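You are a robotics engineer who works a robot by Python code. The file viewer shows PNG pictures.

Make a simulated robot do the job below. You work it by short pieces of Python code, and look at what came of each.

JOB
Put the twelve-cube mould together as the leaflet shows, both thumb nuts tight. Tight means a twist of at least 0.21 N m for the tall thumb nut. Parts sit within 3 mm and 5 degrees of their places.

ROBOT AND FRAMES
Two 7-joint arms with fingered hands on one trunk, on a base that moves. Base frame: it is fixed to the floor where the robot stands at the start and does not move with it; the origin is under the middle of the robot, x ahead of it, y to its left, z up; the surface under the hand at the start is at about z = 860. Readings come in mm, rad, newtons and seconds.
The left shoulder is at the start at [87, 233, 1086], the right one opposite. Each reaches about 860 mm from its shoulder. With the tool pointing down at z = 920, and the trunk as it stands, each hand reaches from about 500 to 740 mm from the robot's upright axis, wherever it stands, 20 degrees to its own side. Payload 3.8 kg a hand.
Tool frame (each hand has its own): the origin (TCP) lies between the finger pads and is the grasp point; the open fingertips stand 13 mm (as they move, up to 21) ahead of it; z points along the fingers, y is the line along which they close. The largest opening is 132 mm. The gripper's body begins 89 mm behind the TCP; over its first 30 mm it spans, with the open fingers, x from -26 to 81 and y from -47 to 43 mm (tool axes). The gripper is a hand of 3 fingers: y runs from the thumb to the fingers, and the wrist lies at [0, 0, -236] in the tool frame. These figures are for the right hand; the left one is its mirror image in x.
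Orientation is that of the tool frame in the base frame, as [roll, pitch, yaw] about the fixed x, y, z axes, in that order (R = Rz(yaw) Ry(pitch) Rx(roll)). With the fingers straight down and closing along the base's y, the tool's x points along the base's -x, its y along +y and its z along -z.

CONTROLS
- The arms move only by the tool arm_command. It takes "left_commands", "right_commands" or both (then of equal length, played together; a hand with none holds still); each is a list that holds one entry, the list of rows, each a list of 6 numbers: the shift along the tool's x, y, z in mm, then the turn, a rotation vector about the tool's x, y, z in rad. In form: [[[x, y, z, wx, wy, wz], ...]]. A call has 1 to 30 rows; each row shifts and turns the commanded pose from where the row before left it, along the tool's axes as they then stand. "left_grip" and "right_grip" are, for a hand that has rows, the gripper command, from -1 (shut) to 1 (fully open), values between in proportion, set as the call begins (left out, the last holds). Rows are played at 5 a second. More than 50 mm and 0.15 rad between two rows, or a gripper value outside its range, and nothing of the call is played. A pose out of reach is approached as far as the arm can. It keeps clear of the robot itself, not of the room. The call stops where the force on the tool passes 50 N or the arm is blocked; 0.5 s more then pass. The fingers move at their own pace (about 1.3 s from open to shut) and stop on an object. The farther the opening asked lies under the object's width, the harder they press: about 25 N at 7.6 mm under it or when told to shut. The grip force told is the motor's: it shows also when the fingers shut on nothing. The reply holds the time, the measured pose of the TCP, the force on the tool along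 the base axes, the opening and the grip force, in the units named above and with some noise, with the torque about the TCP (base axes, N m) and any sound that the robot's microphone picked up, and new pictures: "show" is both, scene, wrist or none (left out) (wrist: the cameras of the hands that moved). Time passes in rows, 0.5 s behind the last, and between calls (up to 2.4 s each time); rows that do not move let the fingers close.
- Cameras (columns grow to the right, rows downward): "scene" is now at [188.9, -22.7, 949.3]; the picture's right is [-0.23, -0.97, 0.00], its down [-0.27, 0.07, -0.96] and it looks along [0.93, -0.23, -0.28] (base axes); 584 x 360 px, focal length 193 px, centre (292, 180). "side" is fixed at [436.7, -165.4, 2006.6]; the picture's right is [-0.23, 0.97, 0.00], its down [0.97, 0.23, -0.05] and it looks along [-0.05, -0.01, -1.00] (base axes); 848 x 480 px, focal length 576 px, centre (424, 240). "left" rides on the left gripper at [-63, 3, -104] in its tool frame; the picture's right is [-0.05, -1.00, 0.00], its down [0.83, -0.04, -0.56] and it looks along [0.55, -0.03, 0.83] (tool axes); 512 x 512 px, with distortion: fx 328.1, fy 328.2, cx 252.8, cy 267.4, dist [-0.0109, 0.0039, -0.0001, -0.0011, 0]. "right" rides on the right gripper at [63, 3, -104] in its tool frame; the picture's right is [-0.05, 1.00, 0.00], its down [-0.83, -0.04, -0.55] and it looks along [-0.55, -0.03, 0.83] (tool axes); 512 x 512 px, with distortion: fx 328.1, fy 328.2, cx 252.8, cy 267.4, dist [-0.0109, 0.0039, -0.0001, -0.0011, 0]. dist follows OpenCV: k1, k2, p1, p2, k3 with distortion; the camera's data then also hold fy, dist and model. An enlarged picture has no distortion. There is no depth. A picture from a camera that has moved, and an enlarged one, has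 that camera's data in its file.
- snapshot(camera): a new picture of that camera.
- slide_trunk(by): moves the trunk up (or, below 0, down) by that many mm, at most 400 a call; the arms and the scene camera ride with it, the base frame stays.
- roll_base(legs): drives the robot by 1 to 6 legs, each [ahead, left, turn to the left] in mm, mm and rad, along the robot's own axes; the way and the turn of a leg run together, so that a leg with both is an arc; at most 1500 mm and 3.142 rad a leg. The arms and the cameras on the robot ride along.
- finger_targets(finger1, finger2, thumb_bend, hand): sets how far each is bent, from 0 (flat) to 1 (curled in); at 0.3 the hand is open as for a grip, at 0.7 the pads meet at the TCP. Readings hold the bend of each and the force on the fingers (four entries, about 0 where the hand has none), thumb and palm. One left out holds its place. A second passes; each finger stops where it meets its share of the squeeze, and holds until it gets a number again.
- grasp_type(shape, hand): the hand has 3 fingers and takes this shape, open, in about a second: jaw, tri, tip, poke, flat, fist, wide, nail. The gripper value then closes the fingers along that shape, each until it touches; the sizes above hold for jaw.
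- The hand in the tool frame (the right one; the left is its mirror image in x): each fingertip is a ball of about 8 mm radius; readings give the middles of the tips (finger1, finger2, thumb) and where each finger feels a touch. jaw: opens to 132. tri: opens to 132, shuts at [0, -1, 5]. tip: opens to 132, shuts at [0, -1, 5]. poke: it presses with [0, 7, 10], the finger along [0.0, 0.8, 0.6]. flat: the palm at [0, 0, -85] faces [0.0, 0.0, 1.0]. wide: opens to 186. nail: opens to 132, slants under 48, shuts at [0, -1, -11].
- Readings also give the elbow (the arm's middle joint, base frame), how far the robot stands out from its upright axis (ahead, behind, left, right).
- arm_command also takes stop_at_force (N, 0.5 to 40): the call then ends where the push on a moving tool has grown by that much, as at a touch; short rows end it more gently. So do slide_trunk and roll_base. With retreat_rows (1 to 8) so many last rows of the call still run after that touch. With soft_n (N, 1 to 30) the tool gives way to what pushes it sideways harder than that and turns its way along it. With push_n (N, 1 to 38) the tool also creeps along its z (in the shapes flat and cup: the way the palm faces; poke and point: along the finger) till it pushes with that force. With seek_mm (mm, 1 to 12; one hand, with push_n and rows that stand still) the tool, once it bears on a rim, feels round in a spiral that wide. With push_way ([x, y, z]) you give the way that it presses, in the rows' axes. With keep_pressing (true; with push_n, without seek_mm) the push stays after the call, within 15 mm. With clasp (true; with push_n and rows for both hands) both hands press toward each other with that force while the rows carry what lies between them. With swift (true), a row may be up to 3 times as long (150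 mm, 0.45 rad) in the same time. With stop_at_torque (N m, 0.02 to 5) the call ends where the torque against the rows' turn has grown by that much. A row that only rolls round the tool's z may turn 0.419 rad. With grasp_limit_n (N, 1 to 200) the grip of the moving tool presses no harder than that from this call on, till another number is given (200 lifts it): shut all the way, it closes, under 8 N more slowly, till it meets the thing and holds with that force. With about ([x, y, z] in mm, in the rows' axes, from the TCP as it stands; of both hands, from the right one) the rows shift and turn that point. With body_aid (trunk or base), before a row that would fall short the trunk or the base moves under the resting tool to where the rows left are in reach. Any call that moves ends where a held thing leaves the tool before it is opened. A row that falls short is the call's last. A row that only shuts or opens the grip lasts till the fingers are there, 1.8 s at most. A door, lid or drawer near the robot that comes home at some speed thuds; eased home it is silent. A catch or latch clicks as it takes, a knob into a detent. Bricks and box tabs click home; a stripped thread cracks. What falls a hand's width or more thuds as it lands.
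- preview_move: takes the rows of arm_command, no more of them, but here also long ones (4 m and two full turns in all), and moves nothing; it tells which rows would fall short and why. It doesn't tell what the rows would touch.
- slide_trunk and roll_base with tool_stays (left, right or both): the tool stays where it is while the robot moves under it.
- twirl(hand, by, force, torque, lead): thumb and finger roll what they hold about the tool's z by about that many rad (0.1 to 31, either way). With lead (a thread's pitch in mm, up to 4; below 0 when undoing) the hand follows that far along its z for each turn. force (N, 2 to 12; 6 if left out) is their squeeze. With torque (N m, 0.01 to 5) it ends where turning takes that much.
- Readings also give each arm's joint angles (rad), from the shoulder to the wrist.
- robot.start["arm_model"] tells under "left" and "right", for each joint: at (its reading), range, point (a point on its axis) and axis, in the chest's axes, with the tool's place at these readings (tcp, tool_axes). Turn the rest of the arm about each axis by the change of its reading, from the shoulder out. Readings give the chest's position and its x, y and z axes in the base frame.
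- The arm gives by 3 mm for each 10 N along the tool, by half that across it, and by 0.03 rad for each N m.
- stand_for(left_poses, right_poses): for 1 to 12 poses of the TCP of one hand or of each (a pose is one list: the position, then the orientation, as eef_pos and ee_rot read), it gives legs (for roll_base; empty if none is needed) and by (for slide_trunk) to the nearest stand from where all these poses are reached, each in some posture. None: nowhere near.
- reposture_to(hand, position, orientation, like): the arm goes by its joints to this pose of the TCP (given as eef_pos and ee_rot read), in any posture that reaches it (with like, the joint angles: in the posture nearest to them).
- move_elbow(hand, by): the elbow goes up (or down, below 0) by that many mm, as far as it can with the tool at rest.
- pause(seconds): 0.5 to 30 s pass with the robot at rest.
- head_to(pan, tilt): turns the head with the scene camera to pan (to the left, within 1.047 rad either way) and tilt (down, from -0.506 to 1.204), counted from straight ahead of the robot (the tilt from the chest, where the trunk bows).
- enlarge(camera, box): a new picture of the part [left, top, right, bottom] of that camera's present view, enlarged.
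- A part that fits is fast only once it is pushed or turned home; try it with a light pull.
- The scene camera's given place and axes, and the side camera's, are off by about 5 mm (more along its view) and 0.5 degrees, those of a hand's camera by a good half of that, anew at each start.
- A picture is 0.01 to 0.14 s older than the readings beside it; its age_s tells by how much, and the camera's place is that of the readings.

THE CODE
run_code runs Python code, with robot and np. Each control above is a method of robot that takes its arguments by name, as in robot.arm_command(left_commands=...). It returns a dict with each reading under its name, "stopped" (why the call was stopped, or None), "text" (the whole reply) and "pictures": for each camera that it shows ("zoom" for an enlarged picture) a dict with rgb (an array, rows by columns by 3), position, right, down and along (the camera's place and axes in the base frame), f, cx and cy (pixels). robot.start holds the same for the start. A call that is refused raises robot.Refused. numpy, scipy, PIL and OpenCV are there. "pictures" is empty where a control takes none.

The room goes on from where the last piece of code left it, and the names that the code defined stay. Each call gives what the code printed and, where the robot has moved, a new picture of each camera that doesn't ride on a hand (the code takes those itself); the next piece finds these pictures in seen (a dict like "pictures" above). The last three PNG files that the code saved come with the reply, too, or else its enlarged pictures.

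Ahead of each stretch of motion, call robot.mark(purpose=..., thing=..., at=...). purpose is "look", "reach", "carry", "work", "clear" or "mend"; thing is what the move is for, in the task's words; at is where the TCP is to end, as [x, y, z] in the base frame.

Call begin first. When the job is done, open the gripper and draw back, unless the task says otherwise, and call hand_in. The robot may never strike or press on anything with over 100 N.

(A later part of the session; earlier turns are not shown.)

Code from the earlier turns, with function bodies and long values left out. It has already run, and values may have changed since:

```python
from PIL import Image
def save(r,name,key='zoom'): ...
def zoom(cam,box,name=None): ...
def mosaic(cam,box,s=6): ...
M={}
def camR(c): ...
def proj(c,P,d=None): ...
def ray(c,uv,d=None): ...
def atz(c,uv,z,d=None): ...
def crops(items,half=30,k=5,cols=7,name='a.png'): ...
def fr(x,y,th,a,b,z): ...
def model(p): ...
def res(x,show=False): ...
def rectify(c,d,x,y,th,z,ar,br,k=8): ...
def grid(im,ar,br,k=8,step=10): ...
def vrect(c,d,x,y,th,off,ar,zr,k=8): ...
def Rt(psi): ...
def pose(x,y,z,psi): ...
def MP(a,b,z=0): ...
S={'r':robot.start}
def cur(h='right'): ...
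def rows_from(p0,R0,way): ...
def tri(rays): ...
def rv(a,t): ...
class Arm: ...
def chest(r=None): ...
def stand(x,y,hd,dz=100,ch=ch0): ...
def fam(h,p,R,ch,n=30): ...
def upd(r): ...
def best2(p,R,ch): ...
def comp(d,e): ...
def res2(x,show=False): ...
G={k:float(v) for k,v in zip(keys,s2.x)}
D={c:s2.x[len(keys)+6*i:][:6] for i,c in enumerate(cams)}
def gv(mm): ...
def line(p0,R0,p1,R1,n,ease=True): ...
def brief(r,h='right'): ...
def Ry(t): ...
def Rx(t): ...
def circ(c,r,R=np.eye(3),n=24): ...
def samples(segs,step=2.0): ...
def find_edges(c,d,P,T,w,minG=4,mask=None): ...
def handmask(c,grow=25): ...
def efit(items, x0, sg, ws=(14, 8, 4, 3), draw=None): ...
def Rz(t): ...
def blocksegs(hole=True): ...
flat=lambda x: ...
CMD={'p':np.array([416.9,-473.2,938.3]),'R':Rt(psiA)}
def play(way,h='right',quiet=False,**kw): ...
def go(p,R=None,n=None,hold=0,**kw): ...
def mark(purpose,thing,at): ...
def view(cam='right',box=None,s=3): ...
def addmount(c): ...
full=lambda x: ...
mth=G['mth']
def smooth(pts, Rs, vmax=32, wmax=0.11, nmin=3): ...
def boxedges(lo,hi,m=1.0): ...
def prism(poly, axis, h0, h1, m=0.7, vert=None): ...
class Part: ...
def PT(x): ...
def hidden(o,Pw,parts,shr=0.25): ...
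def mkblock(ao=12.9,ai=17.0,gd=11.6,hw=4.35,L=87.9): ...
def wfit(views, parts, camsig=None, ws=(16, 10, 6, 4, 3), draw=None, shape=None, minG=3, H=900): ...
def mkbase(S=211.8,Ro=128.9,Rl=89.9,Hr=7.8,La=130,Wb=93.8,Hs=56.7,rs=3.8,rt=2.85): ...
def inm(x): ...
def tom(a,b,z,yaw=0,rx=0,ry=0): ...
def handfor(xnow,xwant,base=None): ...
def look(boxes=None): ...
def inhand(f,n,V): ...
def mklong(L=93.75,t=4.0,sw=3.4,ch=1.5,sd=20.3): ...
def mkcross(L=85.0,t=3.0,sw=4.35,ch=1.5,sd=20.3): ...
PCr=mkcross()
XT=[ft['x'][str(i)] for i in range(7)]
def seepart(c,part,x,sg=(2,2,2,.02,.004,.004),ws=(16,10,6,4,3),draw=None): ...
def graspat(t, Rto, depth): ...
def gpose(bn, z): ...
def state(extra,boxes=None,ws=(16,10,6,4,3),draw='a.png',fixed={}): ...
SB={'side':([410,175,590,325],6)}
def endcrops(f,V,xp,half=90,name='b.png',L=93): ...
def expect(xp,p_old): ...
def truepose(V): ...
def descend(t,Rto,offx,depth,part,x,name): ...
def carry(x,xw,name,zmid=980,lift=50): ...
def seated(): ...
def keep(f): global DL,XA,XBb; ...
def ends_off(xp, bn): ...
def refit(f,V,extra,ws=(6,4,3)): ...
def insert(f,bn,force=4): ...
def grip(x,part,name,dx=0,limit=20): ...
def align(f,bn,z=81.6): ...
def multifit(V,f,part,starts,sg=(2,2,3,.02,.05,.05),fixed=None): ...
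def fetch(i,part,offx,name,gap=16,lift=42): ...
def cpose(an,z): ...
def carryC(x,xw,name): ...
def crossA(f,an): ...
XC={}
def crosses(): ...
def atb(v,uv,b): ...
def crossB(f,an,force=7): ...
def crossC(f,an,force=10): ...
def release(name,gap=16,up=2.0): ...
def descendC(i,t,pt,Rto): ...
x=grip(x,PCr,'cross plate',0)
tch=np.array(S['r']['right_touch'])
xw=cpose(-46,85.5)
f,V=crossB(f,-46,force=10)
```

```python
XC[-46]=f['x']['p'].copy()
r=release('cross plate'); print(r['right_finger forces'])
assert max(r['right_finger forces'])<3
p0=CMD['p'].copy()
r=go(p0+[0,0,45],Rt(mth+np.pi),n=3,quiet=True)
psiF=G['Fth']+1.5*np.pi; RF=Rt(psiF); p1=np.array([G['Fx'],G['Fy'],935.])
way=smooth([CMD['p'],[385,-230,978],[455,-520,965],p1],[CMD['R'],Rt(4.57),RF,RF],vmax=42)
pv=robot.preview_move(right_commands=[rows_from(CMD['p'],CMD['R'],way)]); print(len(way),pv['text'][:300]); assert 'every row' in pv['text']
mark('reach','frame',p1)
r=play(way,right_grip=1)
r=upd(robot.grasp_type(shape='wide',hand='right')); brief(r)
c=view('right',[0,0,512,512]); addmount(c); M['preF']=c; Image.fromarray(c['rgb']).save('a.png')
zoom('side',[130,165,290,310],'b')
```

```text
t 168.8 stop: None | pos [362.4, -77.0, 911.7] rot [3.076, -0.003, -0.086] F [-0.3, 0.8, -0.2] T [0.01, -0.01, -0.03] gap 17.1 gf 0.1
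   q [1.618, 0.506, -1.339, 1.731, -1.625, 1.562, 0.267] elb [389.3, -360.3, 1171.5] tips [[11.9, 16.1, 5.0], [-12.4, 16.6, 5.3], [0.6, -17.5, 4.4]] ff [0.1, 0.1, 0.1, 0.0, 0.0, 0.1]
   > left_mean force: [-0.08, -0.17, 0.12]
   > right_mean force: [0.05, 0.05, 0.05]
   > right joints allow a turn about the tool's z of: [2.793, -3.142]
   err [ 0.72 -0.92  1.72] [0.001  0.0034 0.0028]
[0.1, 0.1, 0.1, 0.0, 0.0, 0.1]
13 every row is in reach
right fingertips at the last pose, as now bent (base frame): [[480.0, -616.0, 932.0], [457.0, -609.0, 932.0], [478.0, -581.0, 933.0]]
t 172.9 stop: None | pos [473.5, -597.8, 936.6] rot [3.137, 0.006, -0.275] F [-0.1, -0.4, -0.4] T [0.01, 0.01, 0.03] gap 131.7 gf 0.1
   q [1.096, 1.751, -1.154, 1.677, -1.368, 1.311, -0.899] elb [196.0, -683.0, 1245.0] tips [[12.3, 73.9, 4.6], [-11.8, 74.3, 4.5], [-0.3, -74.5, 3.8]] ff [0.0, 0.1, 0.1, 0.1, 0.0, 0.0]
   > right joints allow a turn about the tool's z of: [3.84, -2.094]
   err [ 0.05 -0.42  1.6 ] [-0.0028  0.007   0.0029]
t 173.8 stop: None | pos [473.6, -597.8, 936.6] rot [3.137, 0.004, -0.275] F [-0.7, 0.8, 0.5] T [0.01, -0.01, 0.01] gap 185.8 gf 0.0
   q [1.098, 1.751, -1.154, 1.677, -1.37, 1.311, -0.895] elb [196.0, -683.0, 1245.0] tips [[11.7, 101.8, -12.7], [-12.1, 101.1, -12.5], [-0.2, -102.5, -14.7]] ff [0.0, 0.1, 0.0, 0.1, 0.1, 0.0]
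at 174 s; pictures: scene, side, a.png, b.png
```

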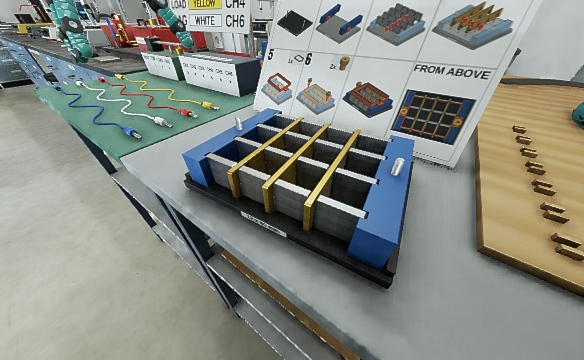

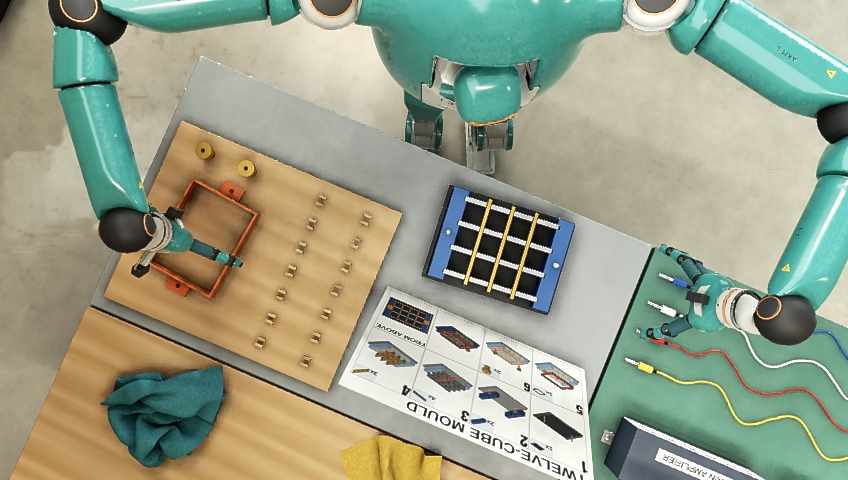

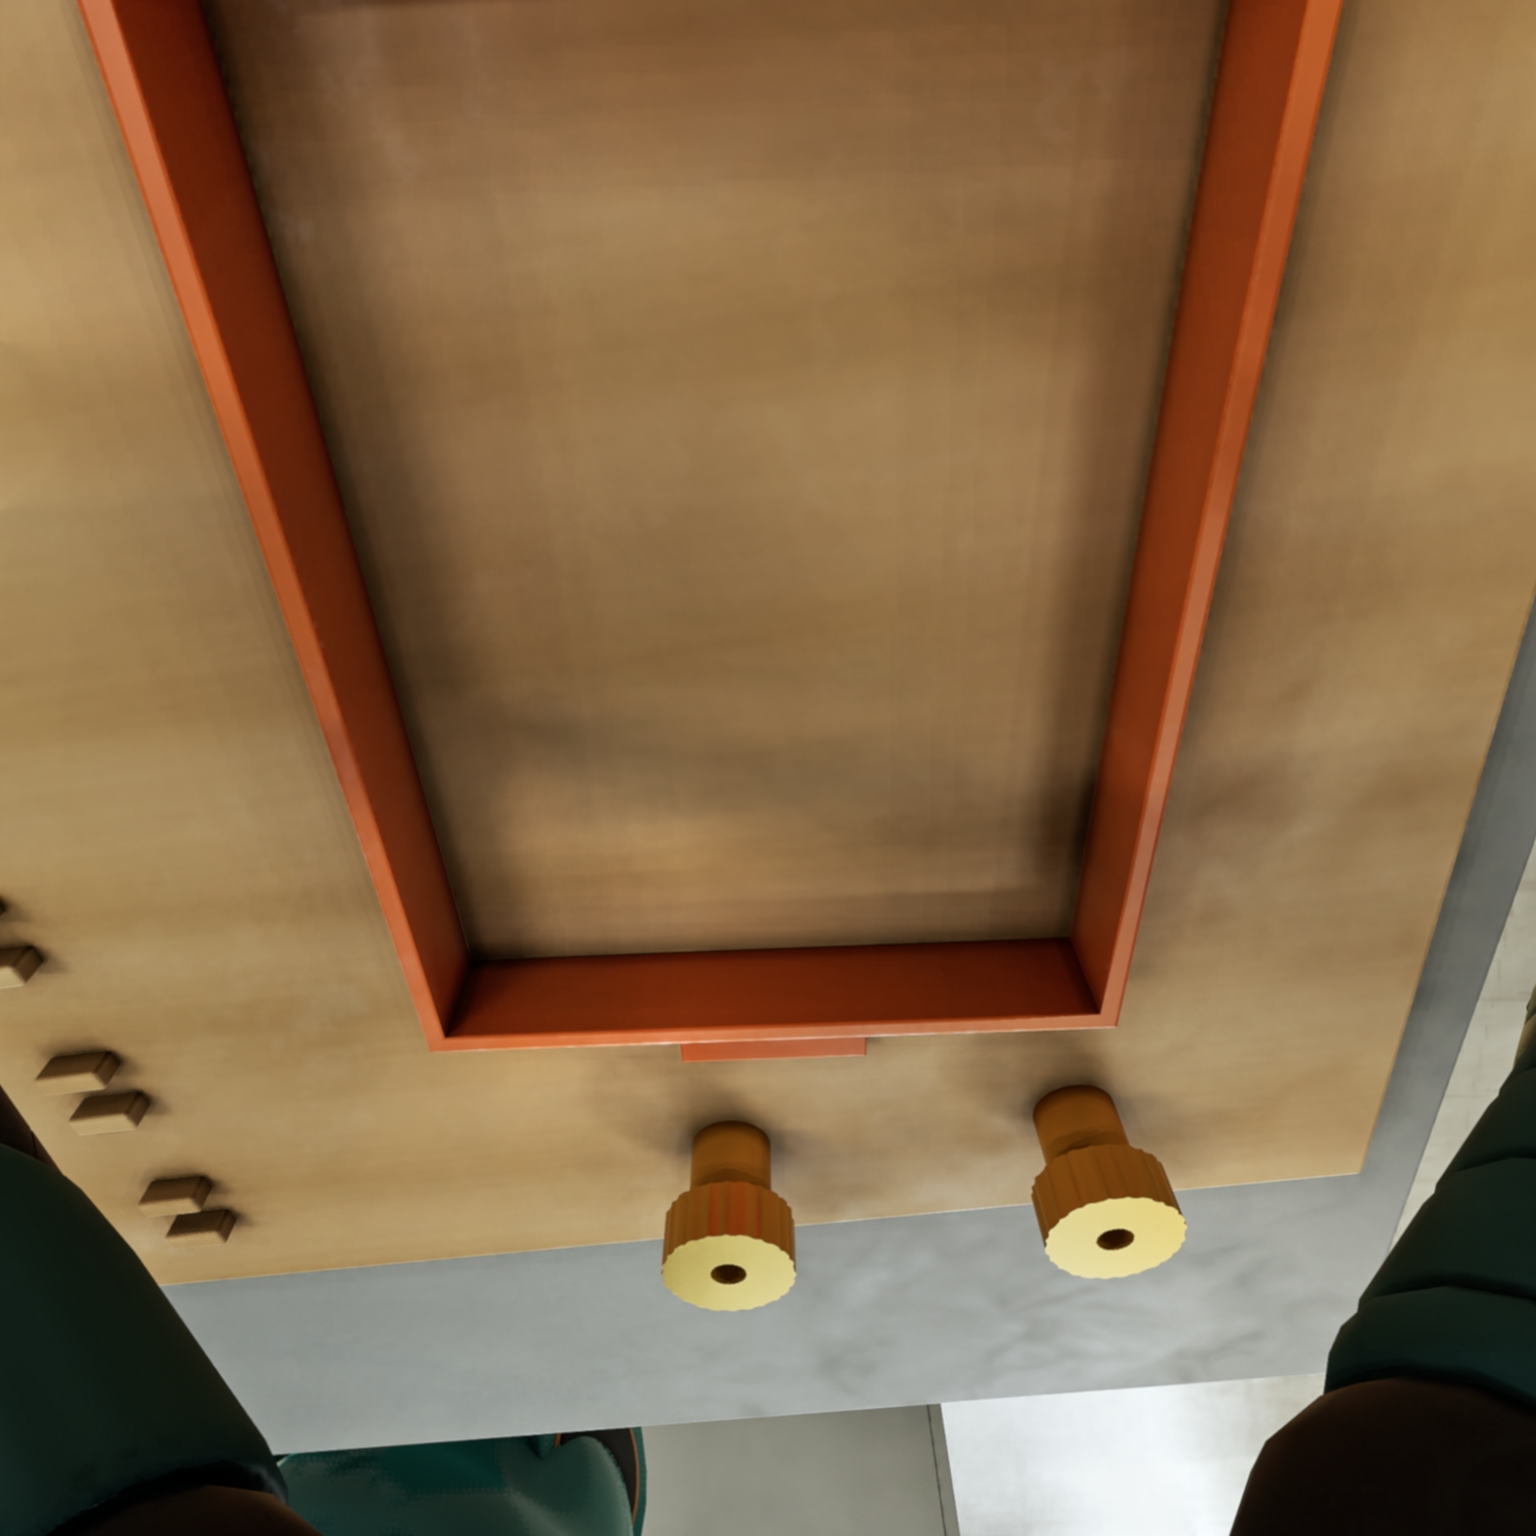

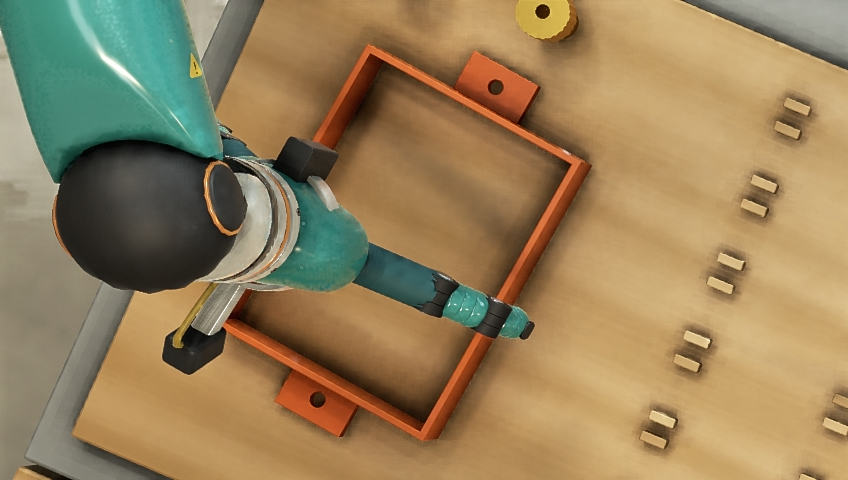

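```python
Image.fromarray(grid(rectify(M['side'],D['side'],G['Fx'],G['Fy'],G['Fth'],G['zL'],(-130,130),(-80,80),7),(-130,130),(-80,80),7)).save('b.png')
def mkframe(L=92.9,W=72.0,t=4.0,H=24,lw=21,ll=119,lh=6,hr=4.4):
    # origin: middle of the underside
    boxes=[((-L,-W,0),(L,-W+t,H)),((-L,W-t,0),(L,W,H)),((-L,-W,0),(-L+t,W,H)),((L-t,-W,0),(L,W,H)),((L-1,-lw,0),(ll,lw,lh)),((-ll,-lw,0),(-L+1,lw,lh))]
    segs=prism([(-L,-W),(L,-W),(L,W),(-L,W)],2,0,H)+prism([(-L+t,-W+t),(L-t,-W+t),(L-t,W-t),(-L+t,W-t)],2,0,H,vert=[0]*4)
    for k in(-1,1):
        segs+=[((k*(L+1),j*lw,z),(k*(ll-1),j*lw,z)) for j in(-1,1) for z in(0,lh)]+[((k*ll,-lw+1,z),(k*ll,lw-1,z)) for z in(0,lh)]+circ((k*106,0,lh),hr)
    return Part(boxes,segs,step=2.5)
PF=mkframe()
xF=np.array([G['Fx'],G['Fy'],872.8,G['Fth'],0,0])
x,t,R,pt,Rto=seepart(M['preF'],PF,xF,draw='a.png')
c=M['preF']
for nm,uv,uv2 in(('n2',(728.5,1273),(905,351)),('n1',(1115.5,1238.5),(648,243))):
    print(nm,tri([ray(c,uv,D['right']),ray(M['side'],uv2,D['side'])]))
g=CMD['p']+Rto@(t-np.array([0,0,3.0+16])); print(g)
mark('reach','frame',g)
r=go(g,n=5,stop_at_force=5,right_grip=2*162/186-1)
```

```text
part [ 471.7706 -596.9485  872.8393   -0.2773   -0.0021   -0.0009] {'right:p': (491, 581)} in tool [-0.32 -2.35 63.9 ] tool [ 471.77 -599.03  936.75]
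n2 [ 324.2656 -541.6872  909.4147]
n1 [ 308.9251 -629.9873  909.6887]
[ 473.5463 -595.2166  890.0859]
t 176.0 stop: None | pos [472.8, -596.3, 892.7] rot [3.135, 0.005, -0.275] F [0.5, 0.2, 0.3] T [0.03, 0.01, 0.01] gap 162.4 gf 0.2
   q [1.091, 1.714, -1.244, 1.679, -1.403, 1.203, -0.876] elb [209.5, -679.9, 1232.2] tips [[12.3, 89.1, -4.6], [-12.2, 88.4, -4.8], [0.1, -89.8, -5.3]] ff [0.0, 0.1, 0.1, 0.0, 0.0, 0.0]
   > right joints allow a turn about the tool's z of: [3.84, -2.094]
   err [-0.75 -1.08  2.61] [-0.005   0.0066  0.0029]
at 176 s; pictures: scene, side, b.png, a.png
```

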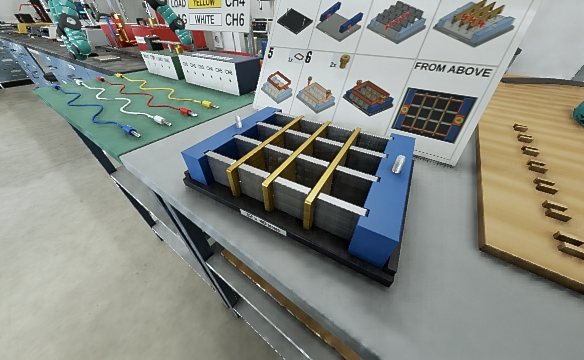

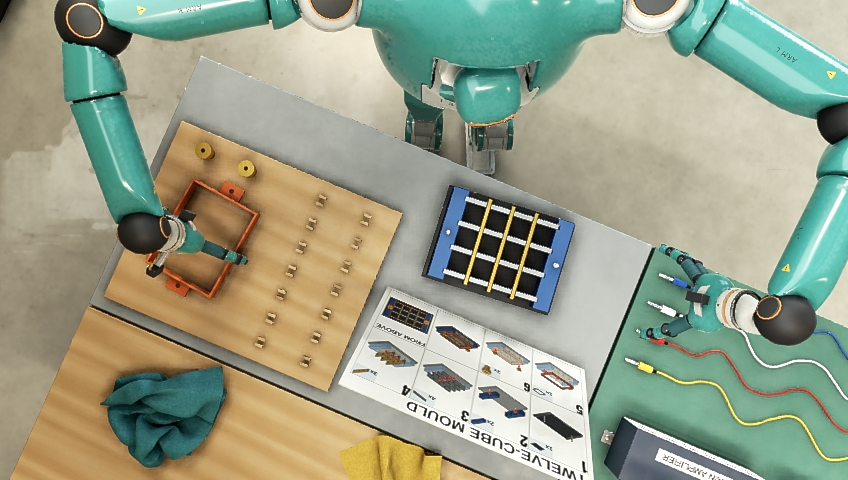

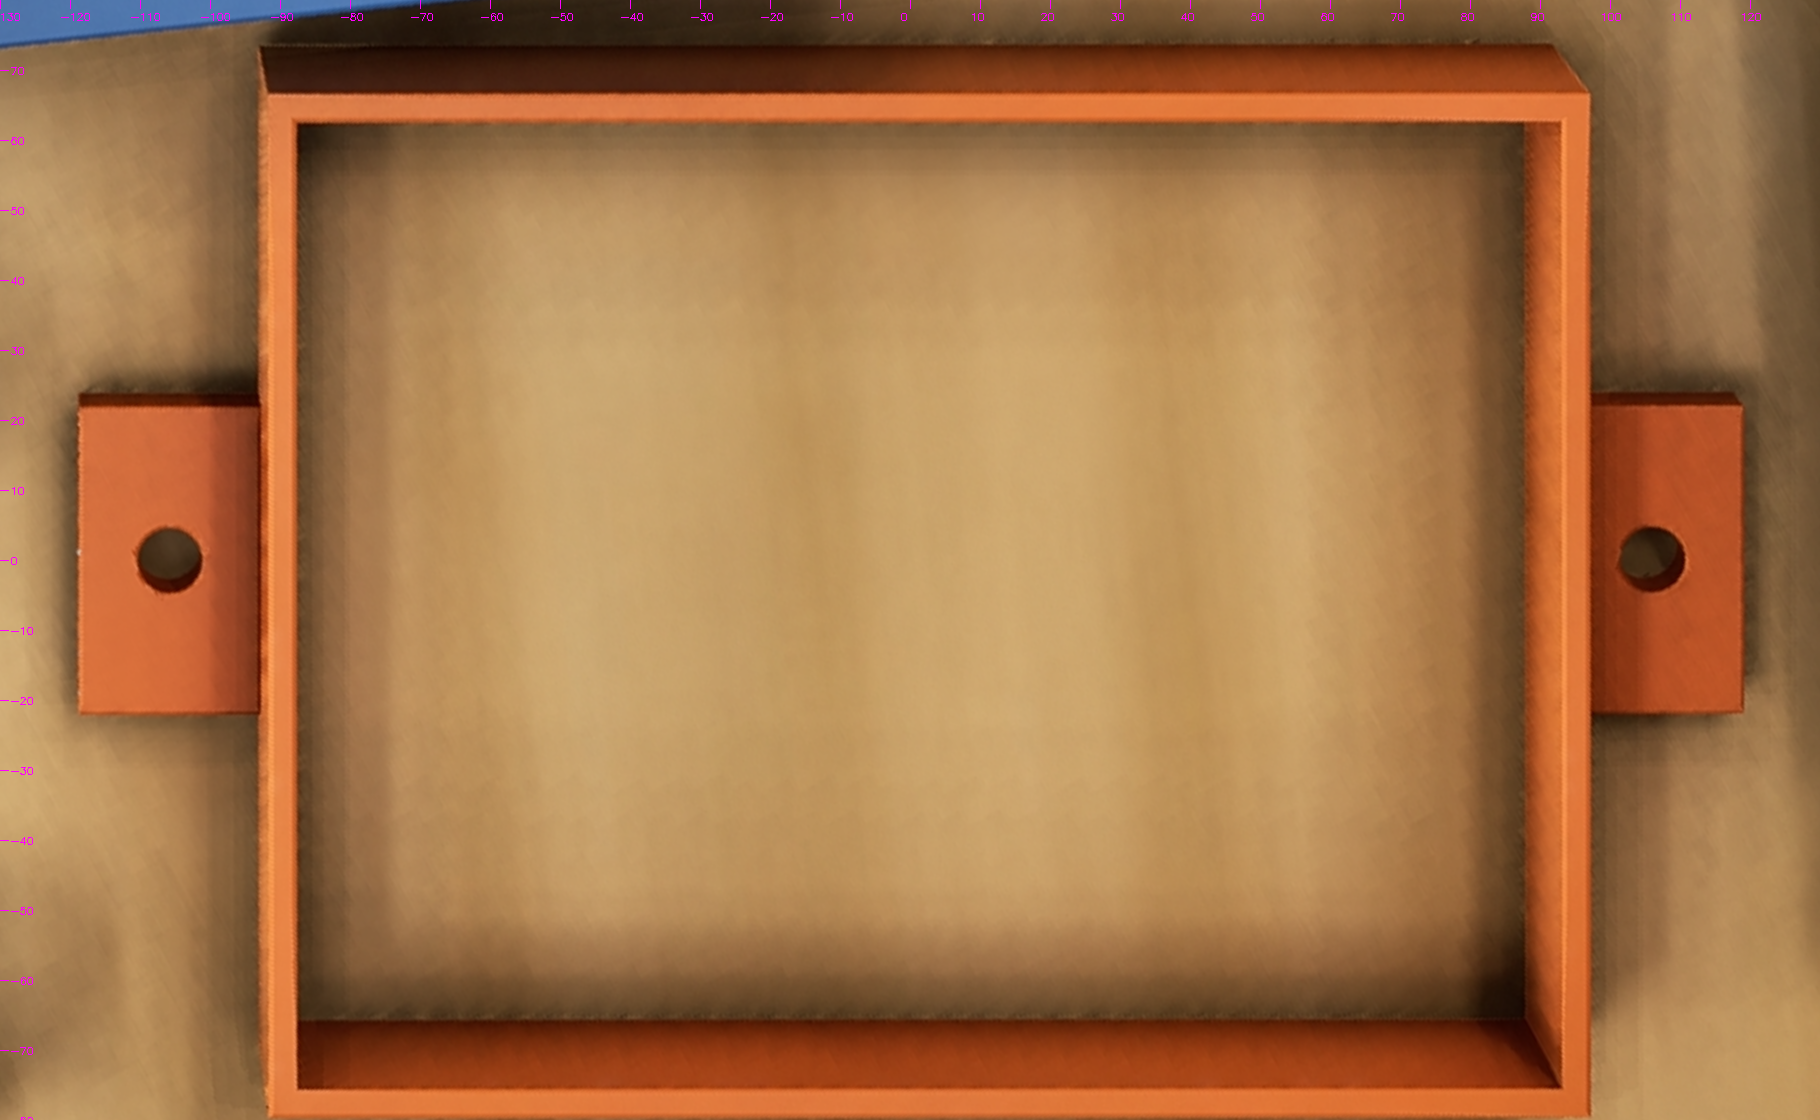

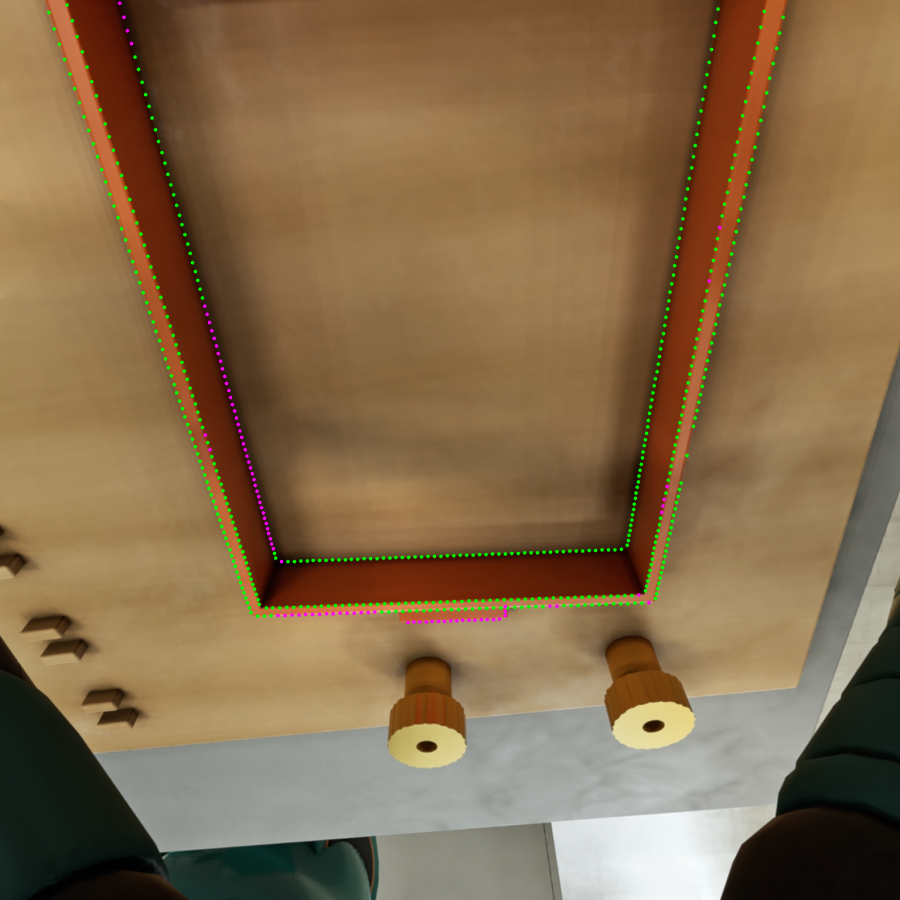

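```python
PF=mkframe(lw=22,ll=118.9,hr=4.6)
g=CMD['p']+[0,0,-2.8]
mark('reach','frame',g)
r=go(g,n=1,quiet=True)
r=go(g,n=1,right_grip=-1,grasp_limit_n=20)
c=view('right',[0,0,512,512]); addmount(c)
x,t,R,pt,Rto=seepart(c,PF,x,sg=(2,2,2,.02,.02,.02),draw='a.png'); print(R)
zoom('scene',[500,100,584,260],'b')
```

```text
t 177.8 stop: None | pos [472.7, -595.1, 891.3] rot [3.133, 0.004, -0.275] F [-0.9, -0.8, 3.1] T [-0.06, 0.04, -0.03] gap 143.1 gf 19.7
   q [1.091, 1.71, -1.244, 1.677, -1.407, 1.203, -0.874] elb [209.1, -681.6, 1231.6] tips [[12.0, 79.2, 2.6], [-12.3, 80.2, 1.6], [-0.6, -78.6, 2.2]] ff [11.0, 10.0, 0.1, 0.0, 19.9, 0.1]
   > left_mean force: [-0.13, 0.05, 0.1]
   > right_mean force: [-0.17, -0.33, 1.13]
   > right_touch: [[11.6, 73.1, -5.2], [-11.6, 73.1, -5.4], [-0.7, -71.5, -5.7]]
   > right joints allow a turn about the tool's z of: [3.84, -2.094]
   err [-0.85  0.12  4.01] [-0.0072  0.0062  0.0029]
part [ 472.3824 -597.9787  873.6714   -0.2779   -0.0023   -0.005 ] {'right:p': (359, 495)} in tool [-0.09  0.45 17.54] tool [ 472.66 -597.41  891.2 ]
[[ 1.      0.0013 -0.0067]
 [ 0.0013 -1.      0.0078]
 [-0.0067 -0.0078 -0.9999]]
at 178 s; pictures: scene, side, a.png, b.png
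```

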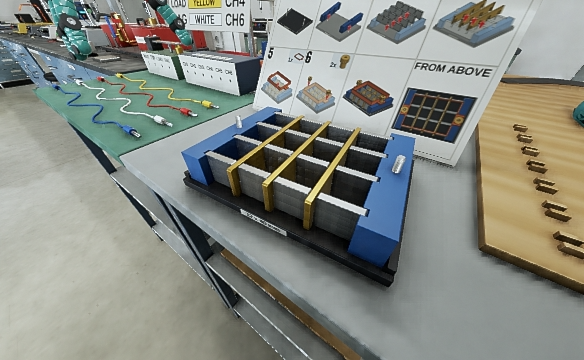

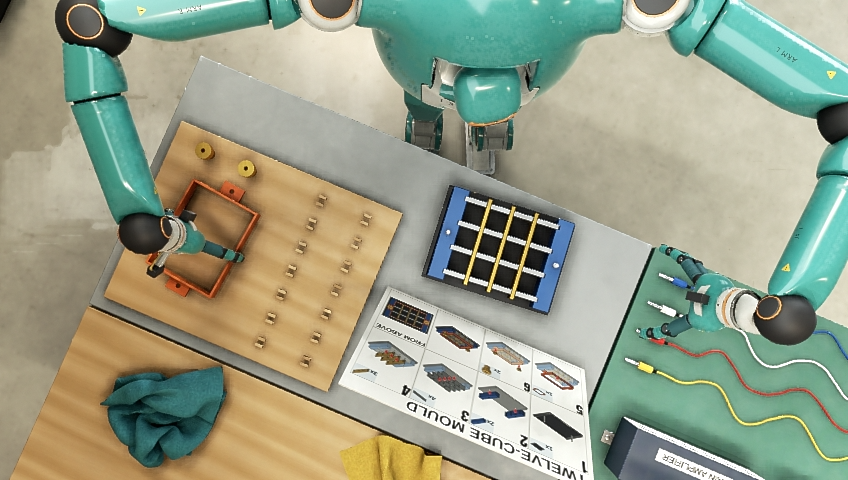

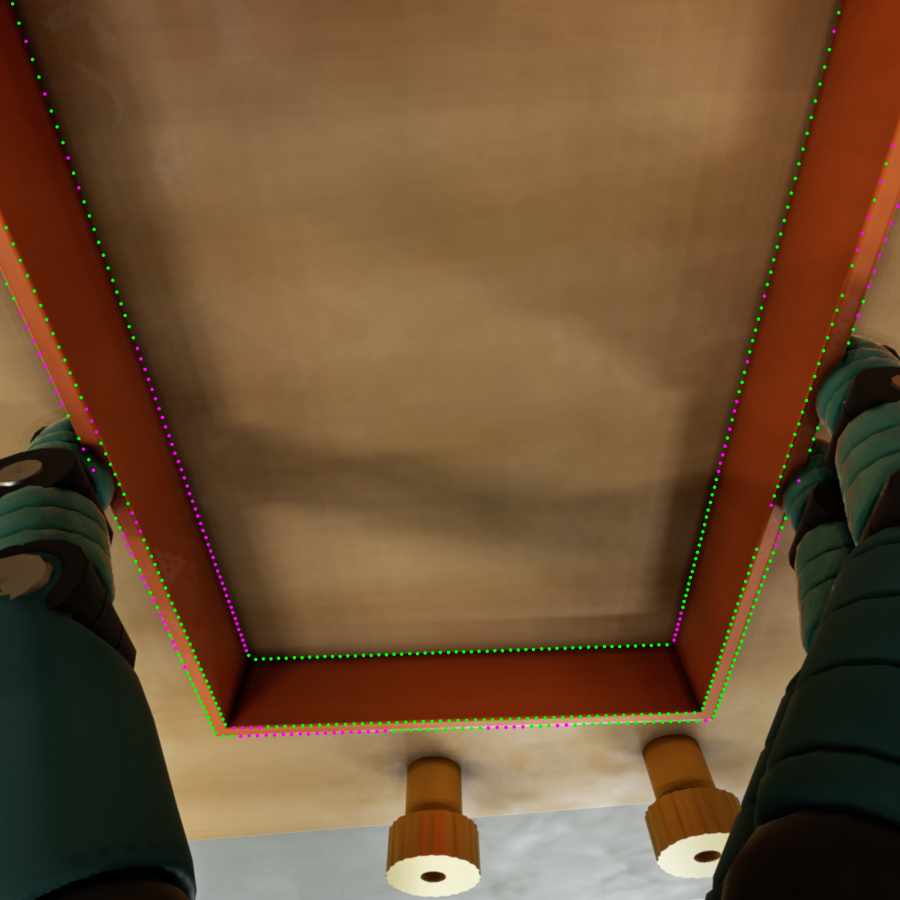

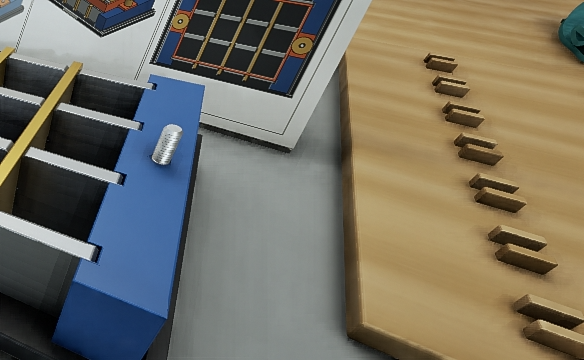

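```python
g=CMD['p'].copy()
mark('carry','frame',g+[0,0,20])
r=play([(g+[0,0,dz],CMD['R']) for dz in(3,7,12,17,20)])
c=view('right',[0,0,512,512]); addmount(c)
x,t,R,pt,Rto=seepart(c,PF,x+[0,0,15,0,0,0],sg=(2,2,3,.02,.02,.02),ws=(24,16,10,6,4,3),draw='a.png'); print(R)
```

```text
t 179.1 stop: None | pos [472.6, -595.3, 908.9] rot [3.136, 0.003, -0.275] F [-0.3, 0.2, -1.9] T [0.0, 0.01, 0.02] gap 142.1 gf 19.9
   q [1.11, 1.733, -1.222, 1.686, -1.389, 1.241, -0.881] elb [203.3, -682.6, 1240.1] tips [[12.0, 78.3, 2.0], [-12.2, 78.7, 2.2], [-0.6, -78.6, 2.2]] ff [10.8, 10.1, 0.0, 0.1, 21.0, 0.0]
   > right_touch: [[12.0, 73.3, -3.6], [-11.2, 73.1, -4.1], [0.5, -71.6, -6.0]]
   > right joints allow a turn about the tool's z of: [3.84, -2.094]
   err [-0.95 -0.08  1.61] [-0.0046  0.0044  0.0029]
part [ 469.4827 -596.3708  888.9826   -0.27     -0.0042   -0.0142] {'right:p': (316, 416)} in tool [-3.74  1.47 20.01] tool [ 473.6  -595.88  908.97]
[[ 0.9998 -0.0049 -0.0184]
 [-0.0048 -1.      0.0015]
 [-0.0184 -0.0014 -0.9998]]
at 179 s; pictures: scene, side, a.png
```

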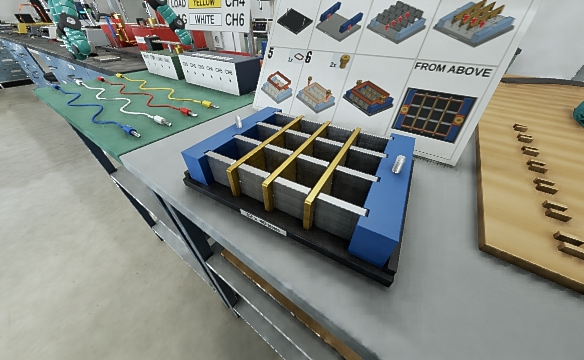

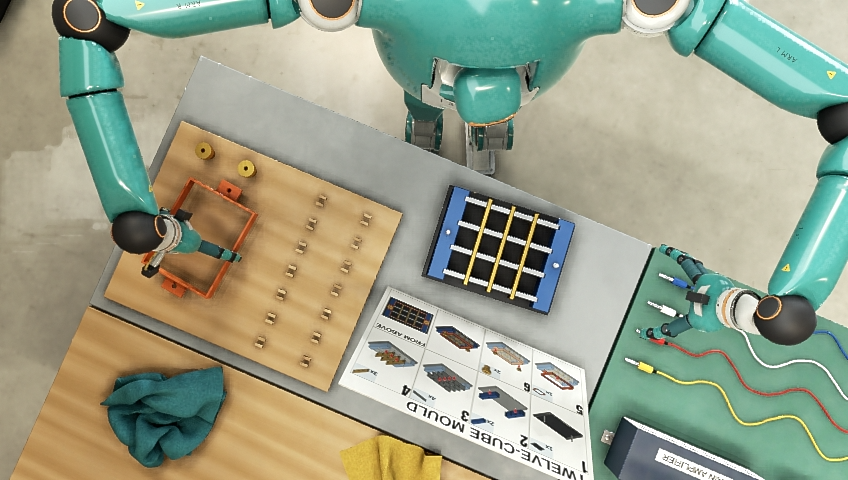

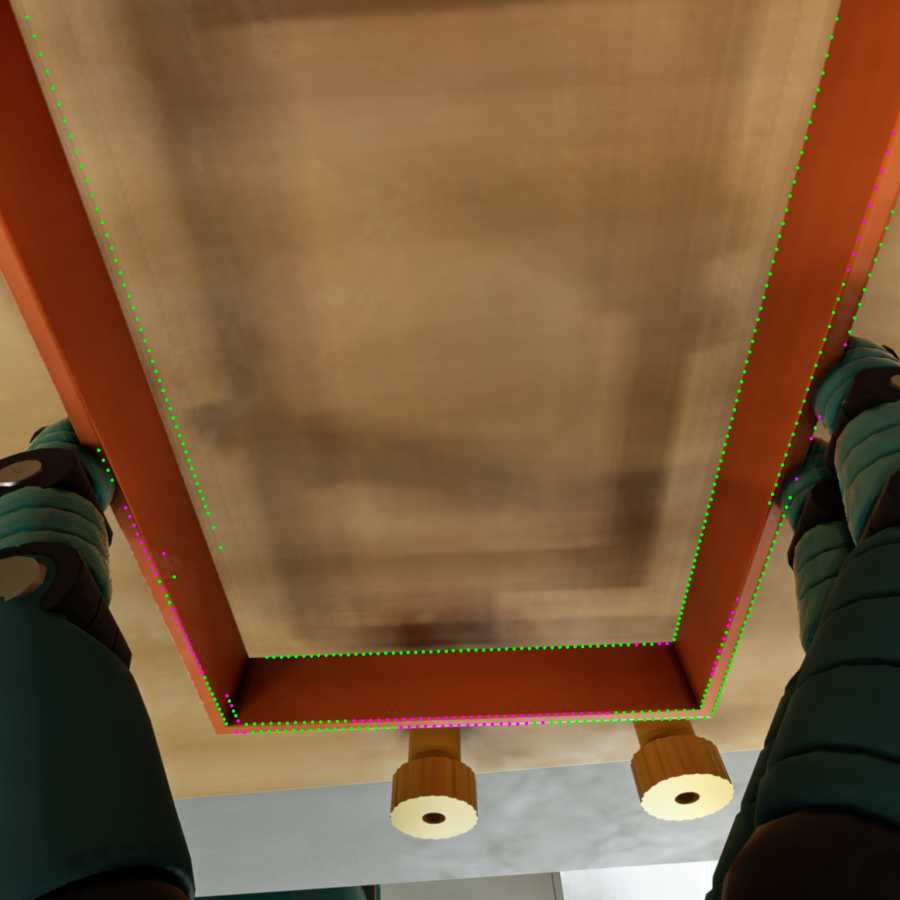

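```python
tF=np.array([-0.1,0.45,18.3]); RFm=Rt(mth+np.pi/2)
xw=tom(0,0.3,63,np.pi); tgt=xw[:3]-RFm@tF; p0=CMD['p'].copy()
way=smooth([p0,p0+[-3,5,42],[425,-430,975],[385,-230,976],tgt+[0,-38,10],tgt],[CMD['R'],RF,Rt(4.0),Rt(3.35),RFm,RFm],vmax=36,wmax=.11)
pv=robot.preview_move(right_commands=[rows_from(CMD['p'],CMD['R'],way)]); print(len(way),pv['text'][:300]); assert 'every row' in pv['text']
mark('carry','frame',tgt)
r=play(way)
def allfixed(): return {**seated(),**crosses()}
SB2={**SB,'right':([0,0,512,470],3),'left':([100,190,420,440],4),'scene':([160,70,460,310],5)}
f,V=state({'p':(PF,xw,[2,2,2,.02,.03,.03])},boxes=SB2,fixed=allfixed(),ws=(20,14,10,6,4,3)); keep(f); print(inhand(f,'p',V)[:2])
Image.fromarray(V['scene']['rgb']).save('b.png')
```

```text
21 every row is in reach
right fingertips at the last pose, as now bent (base frame): [[286.0, -36.0, 956.0], [288.0, -12.0, 956.0], [444.0, -36.0, 956.0]]
t 183.8 stop: None | pos [366.1, -30.4, 956.7] rot [-3.141, -0.003, -1.646] F [0.2, 0.1, -2.5] T [0.0, 0.01, -0.02] gap 141.5 gf 19.7
   q [1.707, 0.438, -1.279, 1.623, -1.562, 1.567, 1.805] elb [387.8, -328.2, 1195.0] tips [[12.0, 78.3, 2.0], [-12.2, 78.7, 2.2], [-0.6, -78.6, 2.2]] ff [10.5, 10.0, 0.0, 0.0, 20.7, 0.0]
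   > right_touch: [[12.7, 73.1, -4.6], [-11.1, 73.6, -3.7], [-0.8, -70.6, -5.7]]
   > right joints allow a turn about the tool's z of: [1.222, -4.712]
   err [ 0.19  0.07 -1.29] [-0.003  -0.0004  0.0017]
A [-106.0089    0.5021   39.8627    0.0047   -0.0009   -0.0016] 
B [106.0756   0.3032  39.9717   3.1373   0.0007   0.0004] 
L-72 [  0.3792 -71.1947  39.6286   0.0004  -0.0019  -0.0014] 
L-24 [ -0.2904 -23.2647  39.712    0.0002  -0.0017  -0.0009] 
L24 [ 0.3048 24.7336 39.6334 -0.0004 -0.0045  0.0001] 
L72 [-0.3075 72.7272 39.5105 -0.0003 -0.0057 -0.0002] 
C46 [45.902   1.0535 39.5575  1.5724 -0.0031  0.0015] 
C0 [-0.0073  0.7229 39.6427  1.5738 -0.0002  0.0011] 
C-46 [-45.9796   0.7561  39.6186   1.5725   0.006    0.0005] 
p [-0.7947  1.6303 62.8104  3.1425  0.0107 -0.0128] [0.0485 0.0494 0.0495 0.0004 0.0006 0.0004]
{'right:p': (394, 488), 'left:p': (573, 625), 'scene:p': (601, 634), 'side:p': (607, 649)}
(array([ 0.6803,  0.2302, 18.1576]), array([[ 0.9999,  0.0012, -0.0122],
       [ 0.0013, -1.    ,  0.0097],
       [-0.0122, -0.0097, -0.9999]]))
at 184 s; pictures: scene, side, b.png
```

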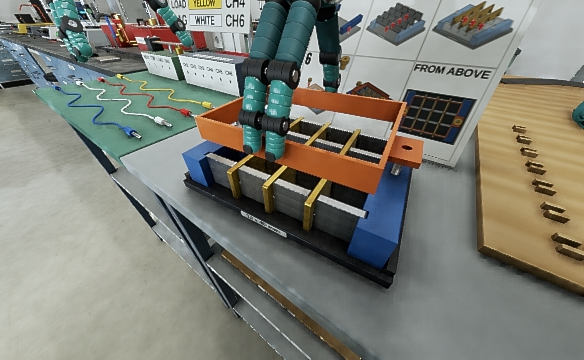

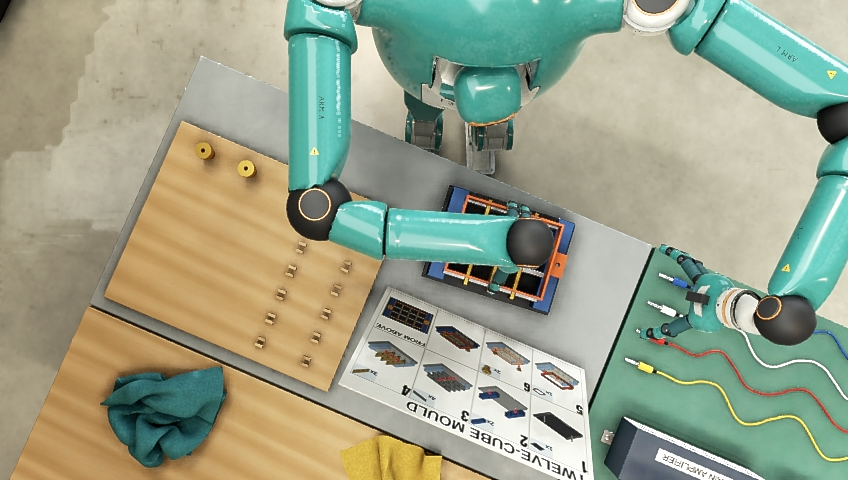

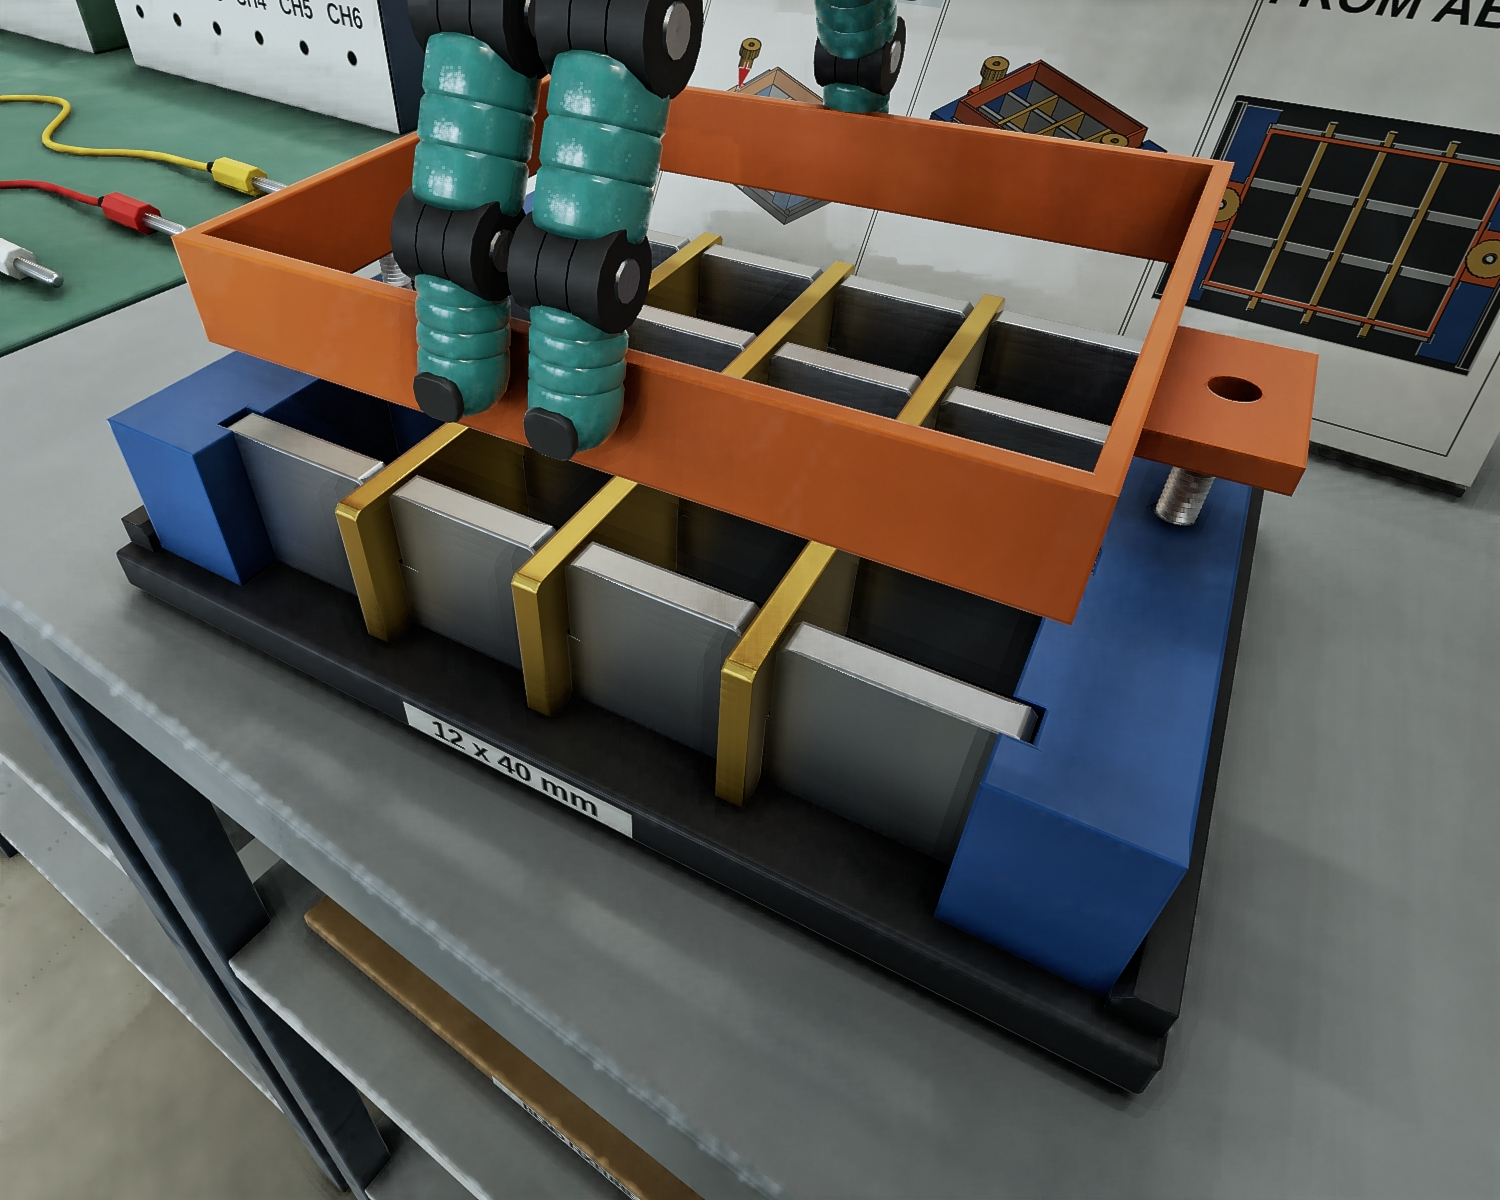

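```python
xw=tom(0,0.15,59.5,np.pi); p,R=handfor(f['x']['p'],xw)
mark('carry','frame',p+[0,0,-7])
r=play([(p+[0,0,-dz],R) for dz in(0,1.2,2.5,4,5.5,7)],stop_at_force=4)
f,V=state({'p':(PF,tom(0,.15,52.5,np.pi),[2,2,2,.02,.03,.03])},boxes=SB2,fixed=allfixed(),ws=(20,14,10,6,4,3)); keep(f)
Image.fromarray(V['left']['rgb']).save('a.png');Image.fromarray(V['scene']['rgb']).save('b.png')
```

```text
t 185.4 stop: None | pos [368.3, -29.2, 947.5] rot [3.13, 0.008, -1.649] F [-0.2, 0.1, -2.2] T [0.01, -0.02, 0.04] gap 141.2 gf 20.3
   q [1.686, 0.442, -1.285, 1.62, -1.573, 1.546, 1.796] elb [383.6, -330.6, 1188.3] tips [[12.0, 78.3, 2.0], [-12.2, 78.7, 2.2], [-0.6, -78.6, 2.2]] ff [10.8, 10.1, 0.0, 0.0, 20.9, 0.1]
   > right_touch: [[12.2, 72.8, -4.2], [-12.1, 73.3, -3.3], [0.7, -71.0, -4.5]]
   > right joints allow a turn about the tool's z of: [1.222, -4.712]
   err [ 0.68  0.85 -0.17] [-0.0048  0.0012 -0.0003]
A [-105.9555    0.5657   39.9591    0.0049   -0.0007   -0.0016] 
B [106.0724   0.3069  39.9761   3.1372   0.0006   0.0005] 
L-72 [  0.3891 -71.1549  39.6053   0.0005  -0.0003  -0.0011] 
L-24 [ -0.229  -23.2765  39.6883   0.0004  -0.002   -0.001 ] 
L24 [ 0.321  24.726  39.6465 -0.0002 -0.003   0.0001] 
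L72 [-0.2856 72.7167 39.4967 -0.0005 -0.0066 -0.0001] 
C46 [45.9048  1.0678 39.586   1.5721 -0.0029  0.0013] 
C0 [ 0.0516  0.7476 39.6086  1.5735  0.0018  0.0011] 
C-46 [-45.9455   0.7869  39.6422   1.5723   0.006    0.0006] 
p [ 0.1071 -0.2162 52.9411  3.1381 -0.0004  0.0172] [0.0469 0.0483 0.0491 0.0004 0.0006 0.0005]
{'right:p': (402, 489), 'left:p': (549, 601), 'scene:p': (565, 616), 'side:p': (564, 689)}
at 185 s; pictures: scene, side, a.png, b.png
```

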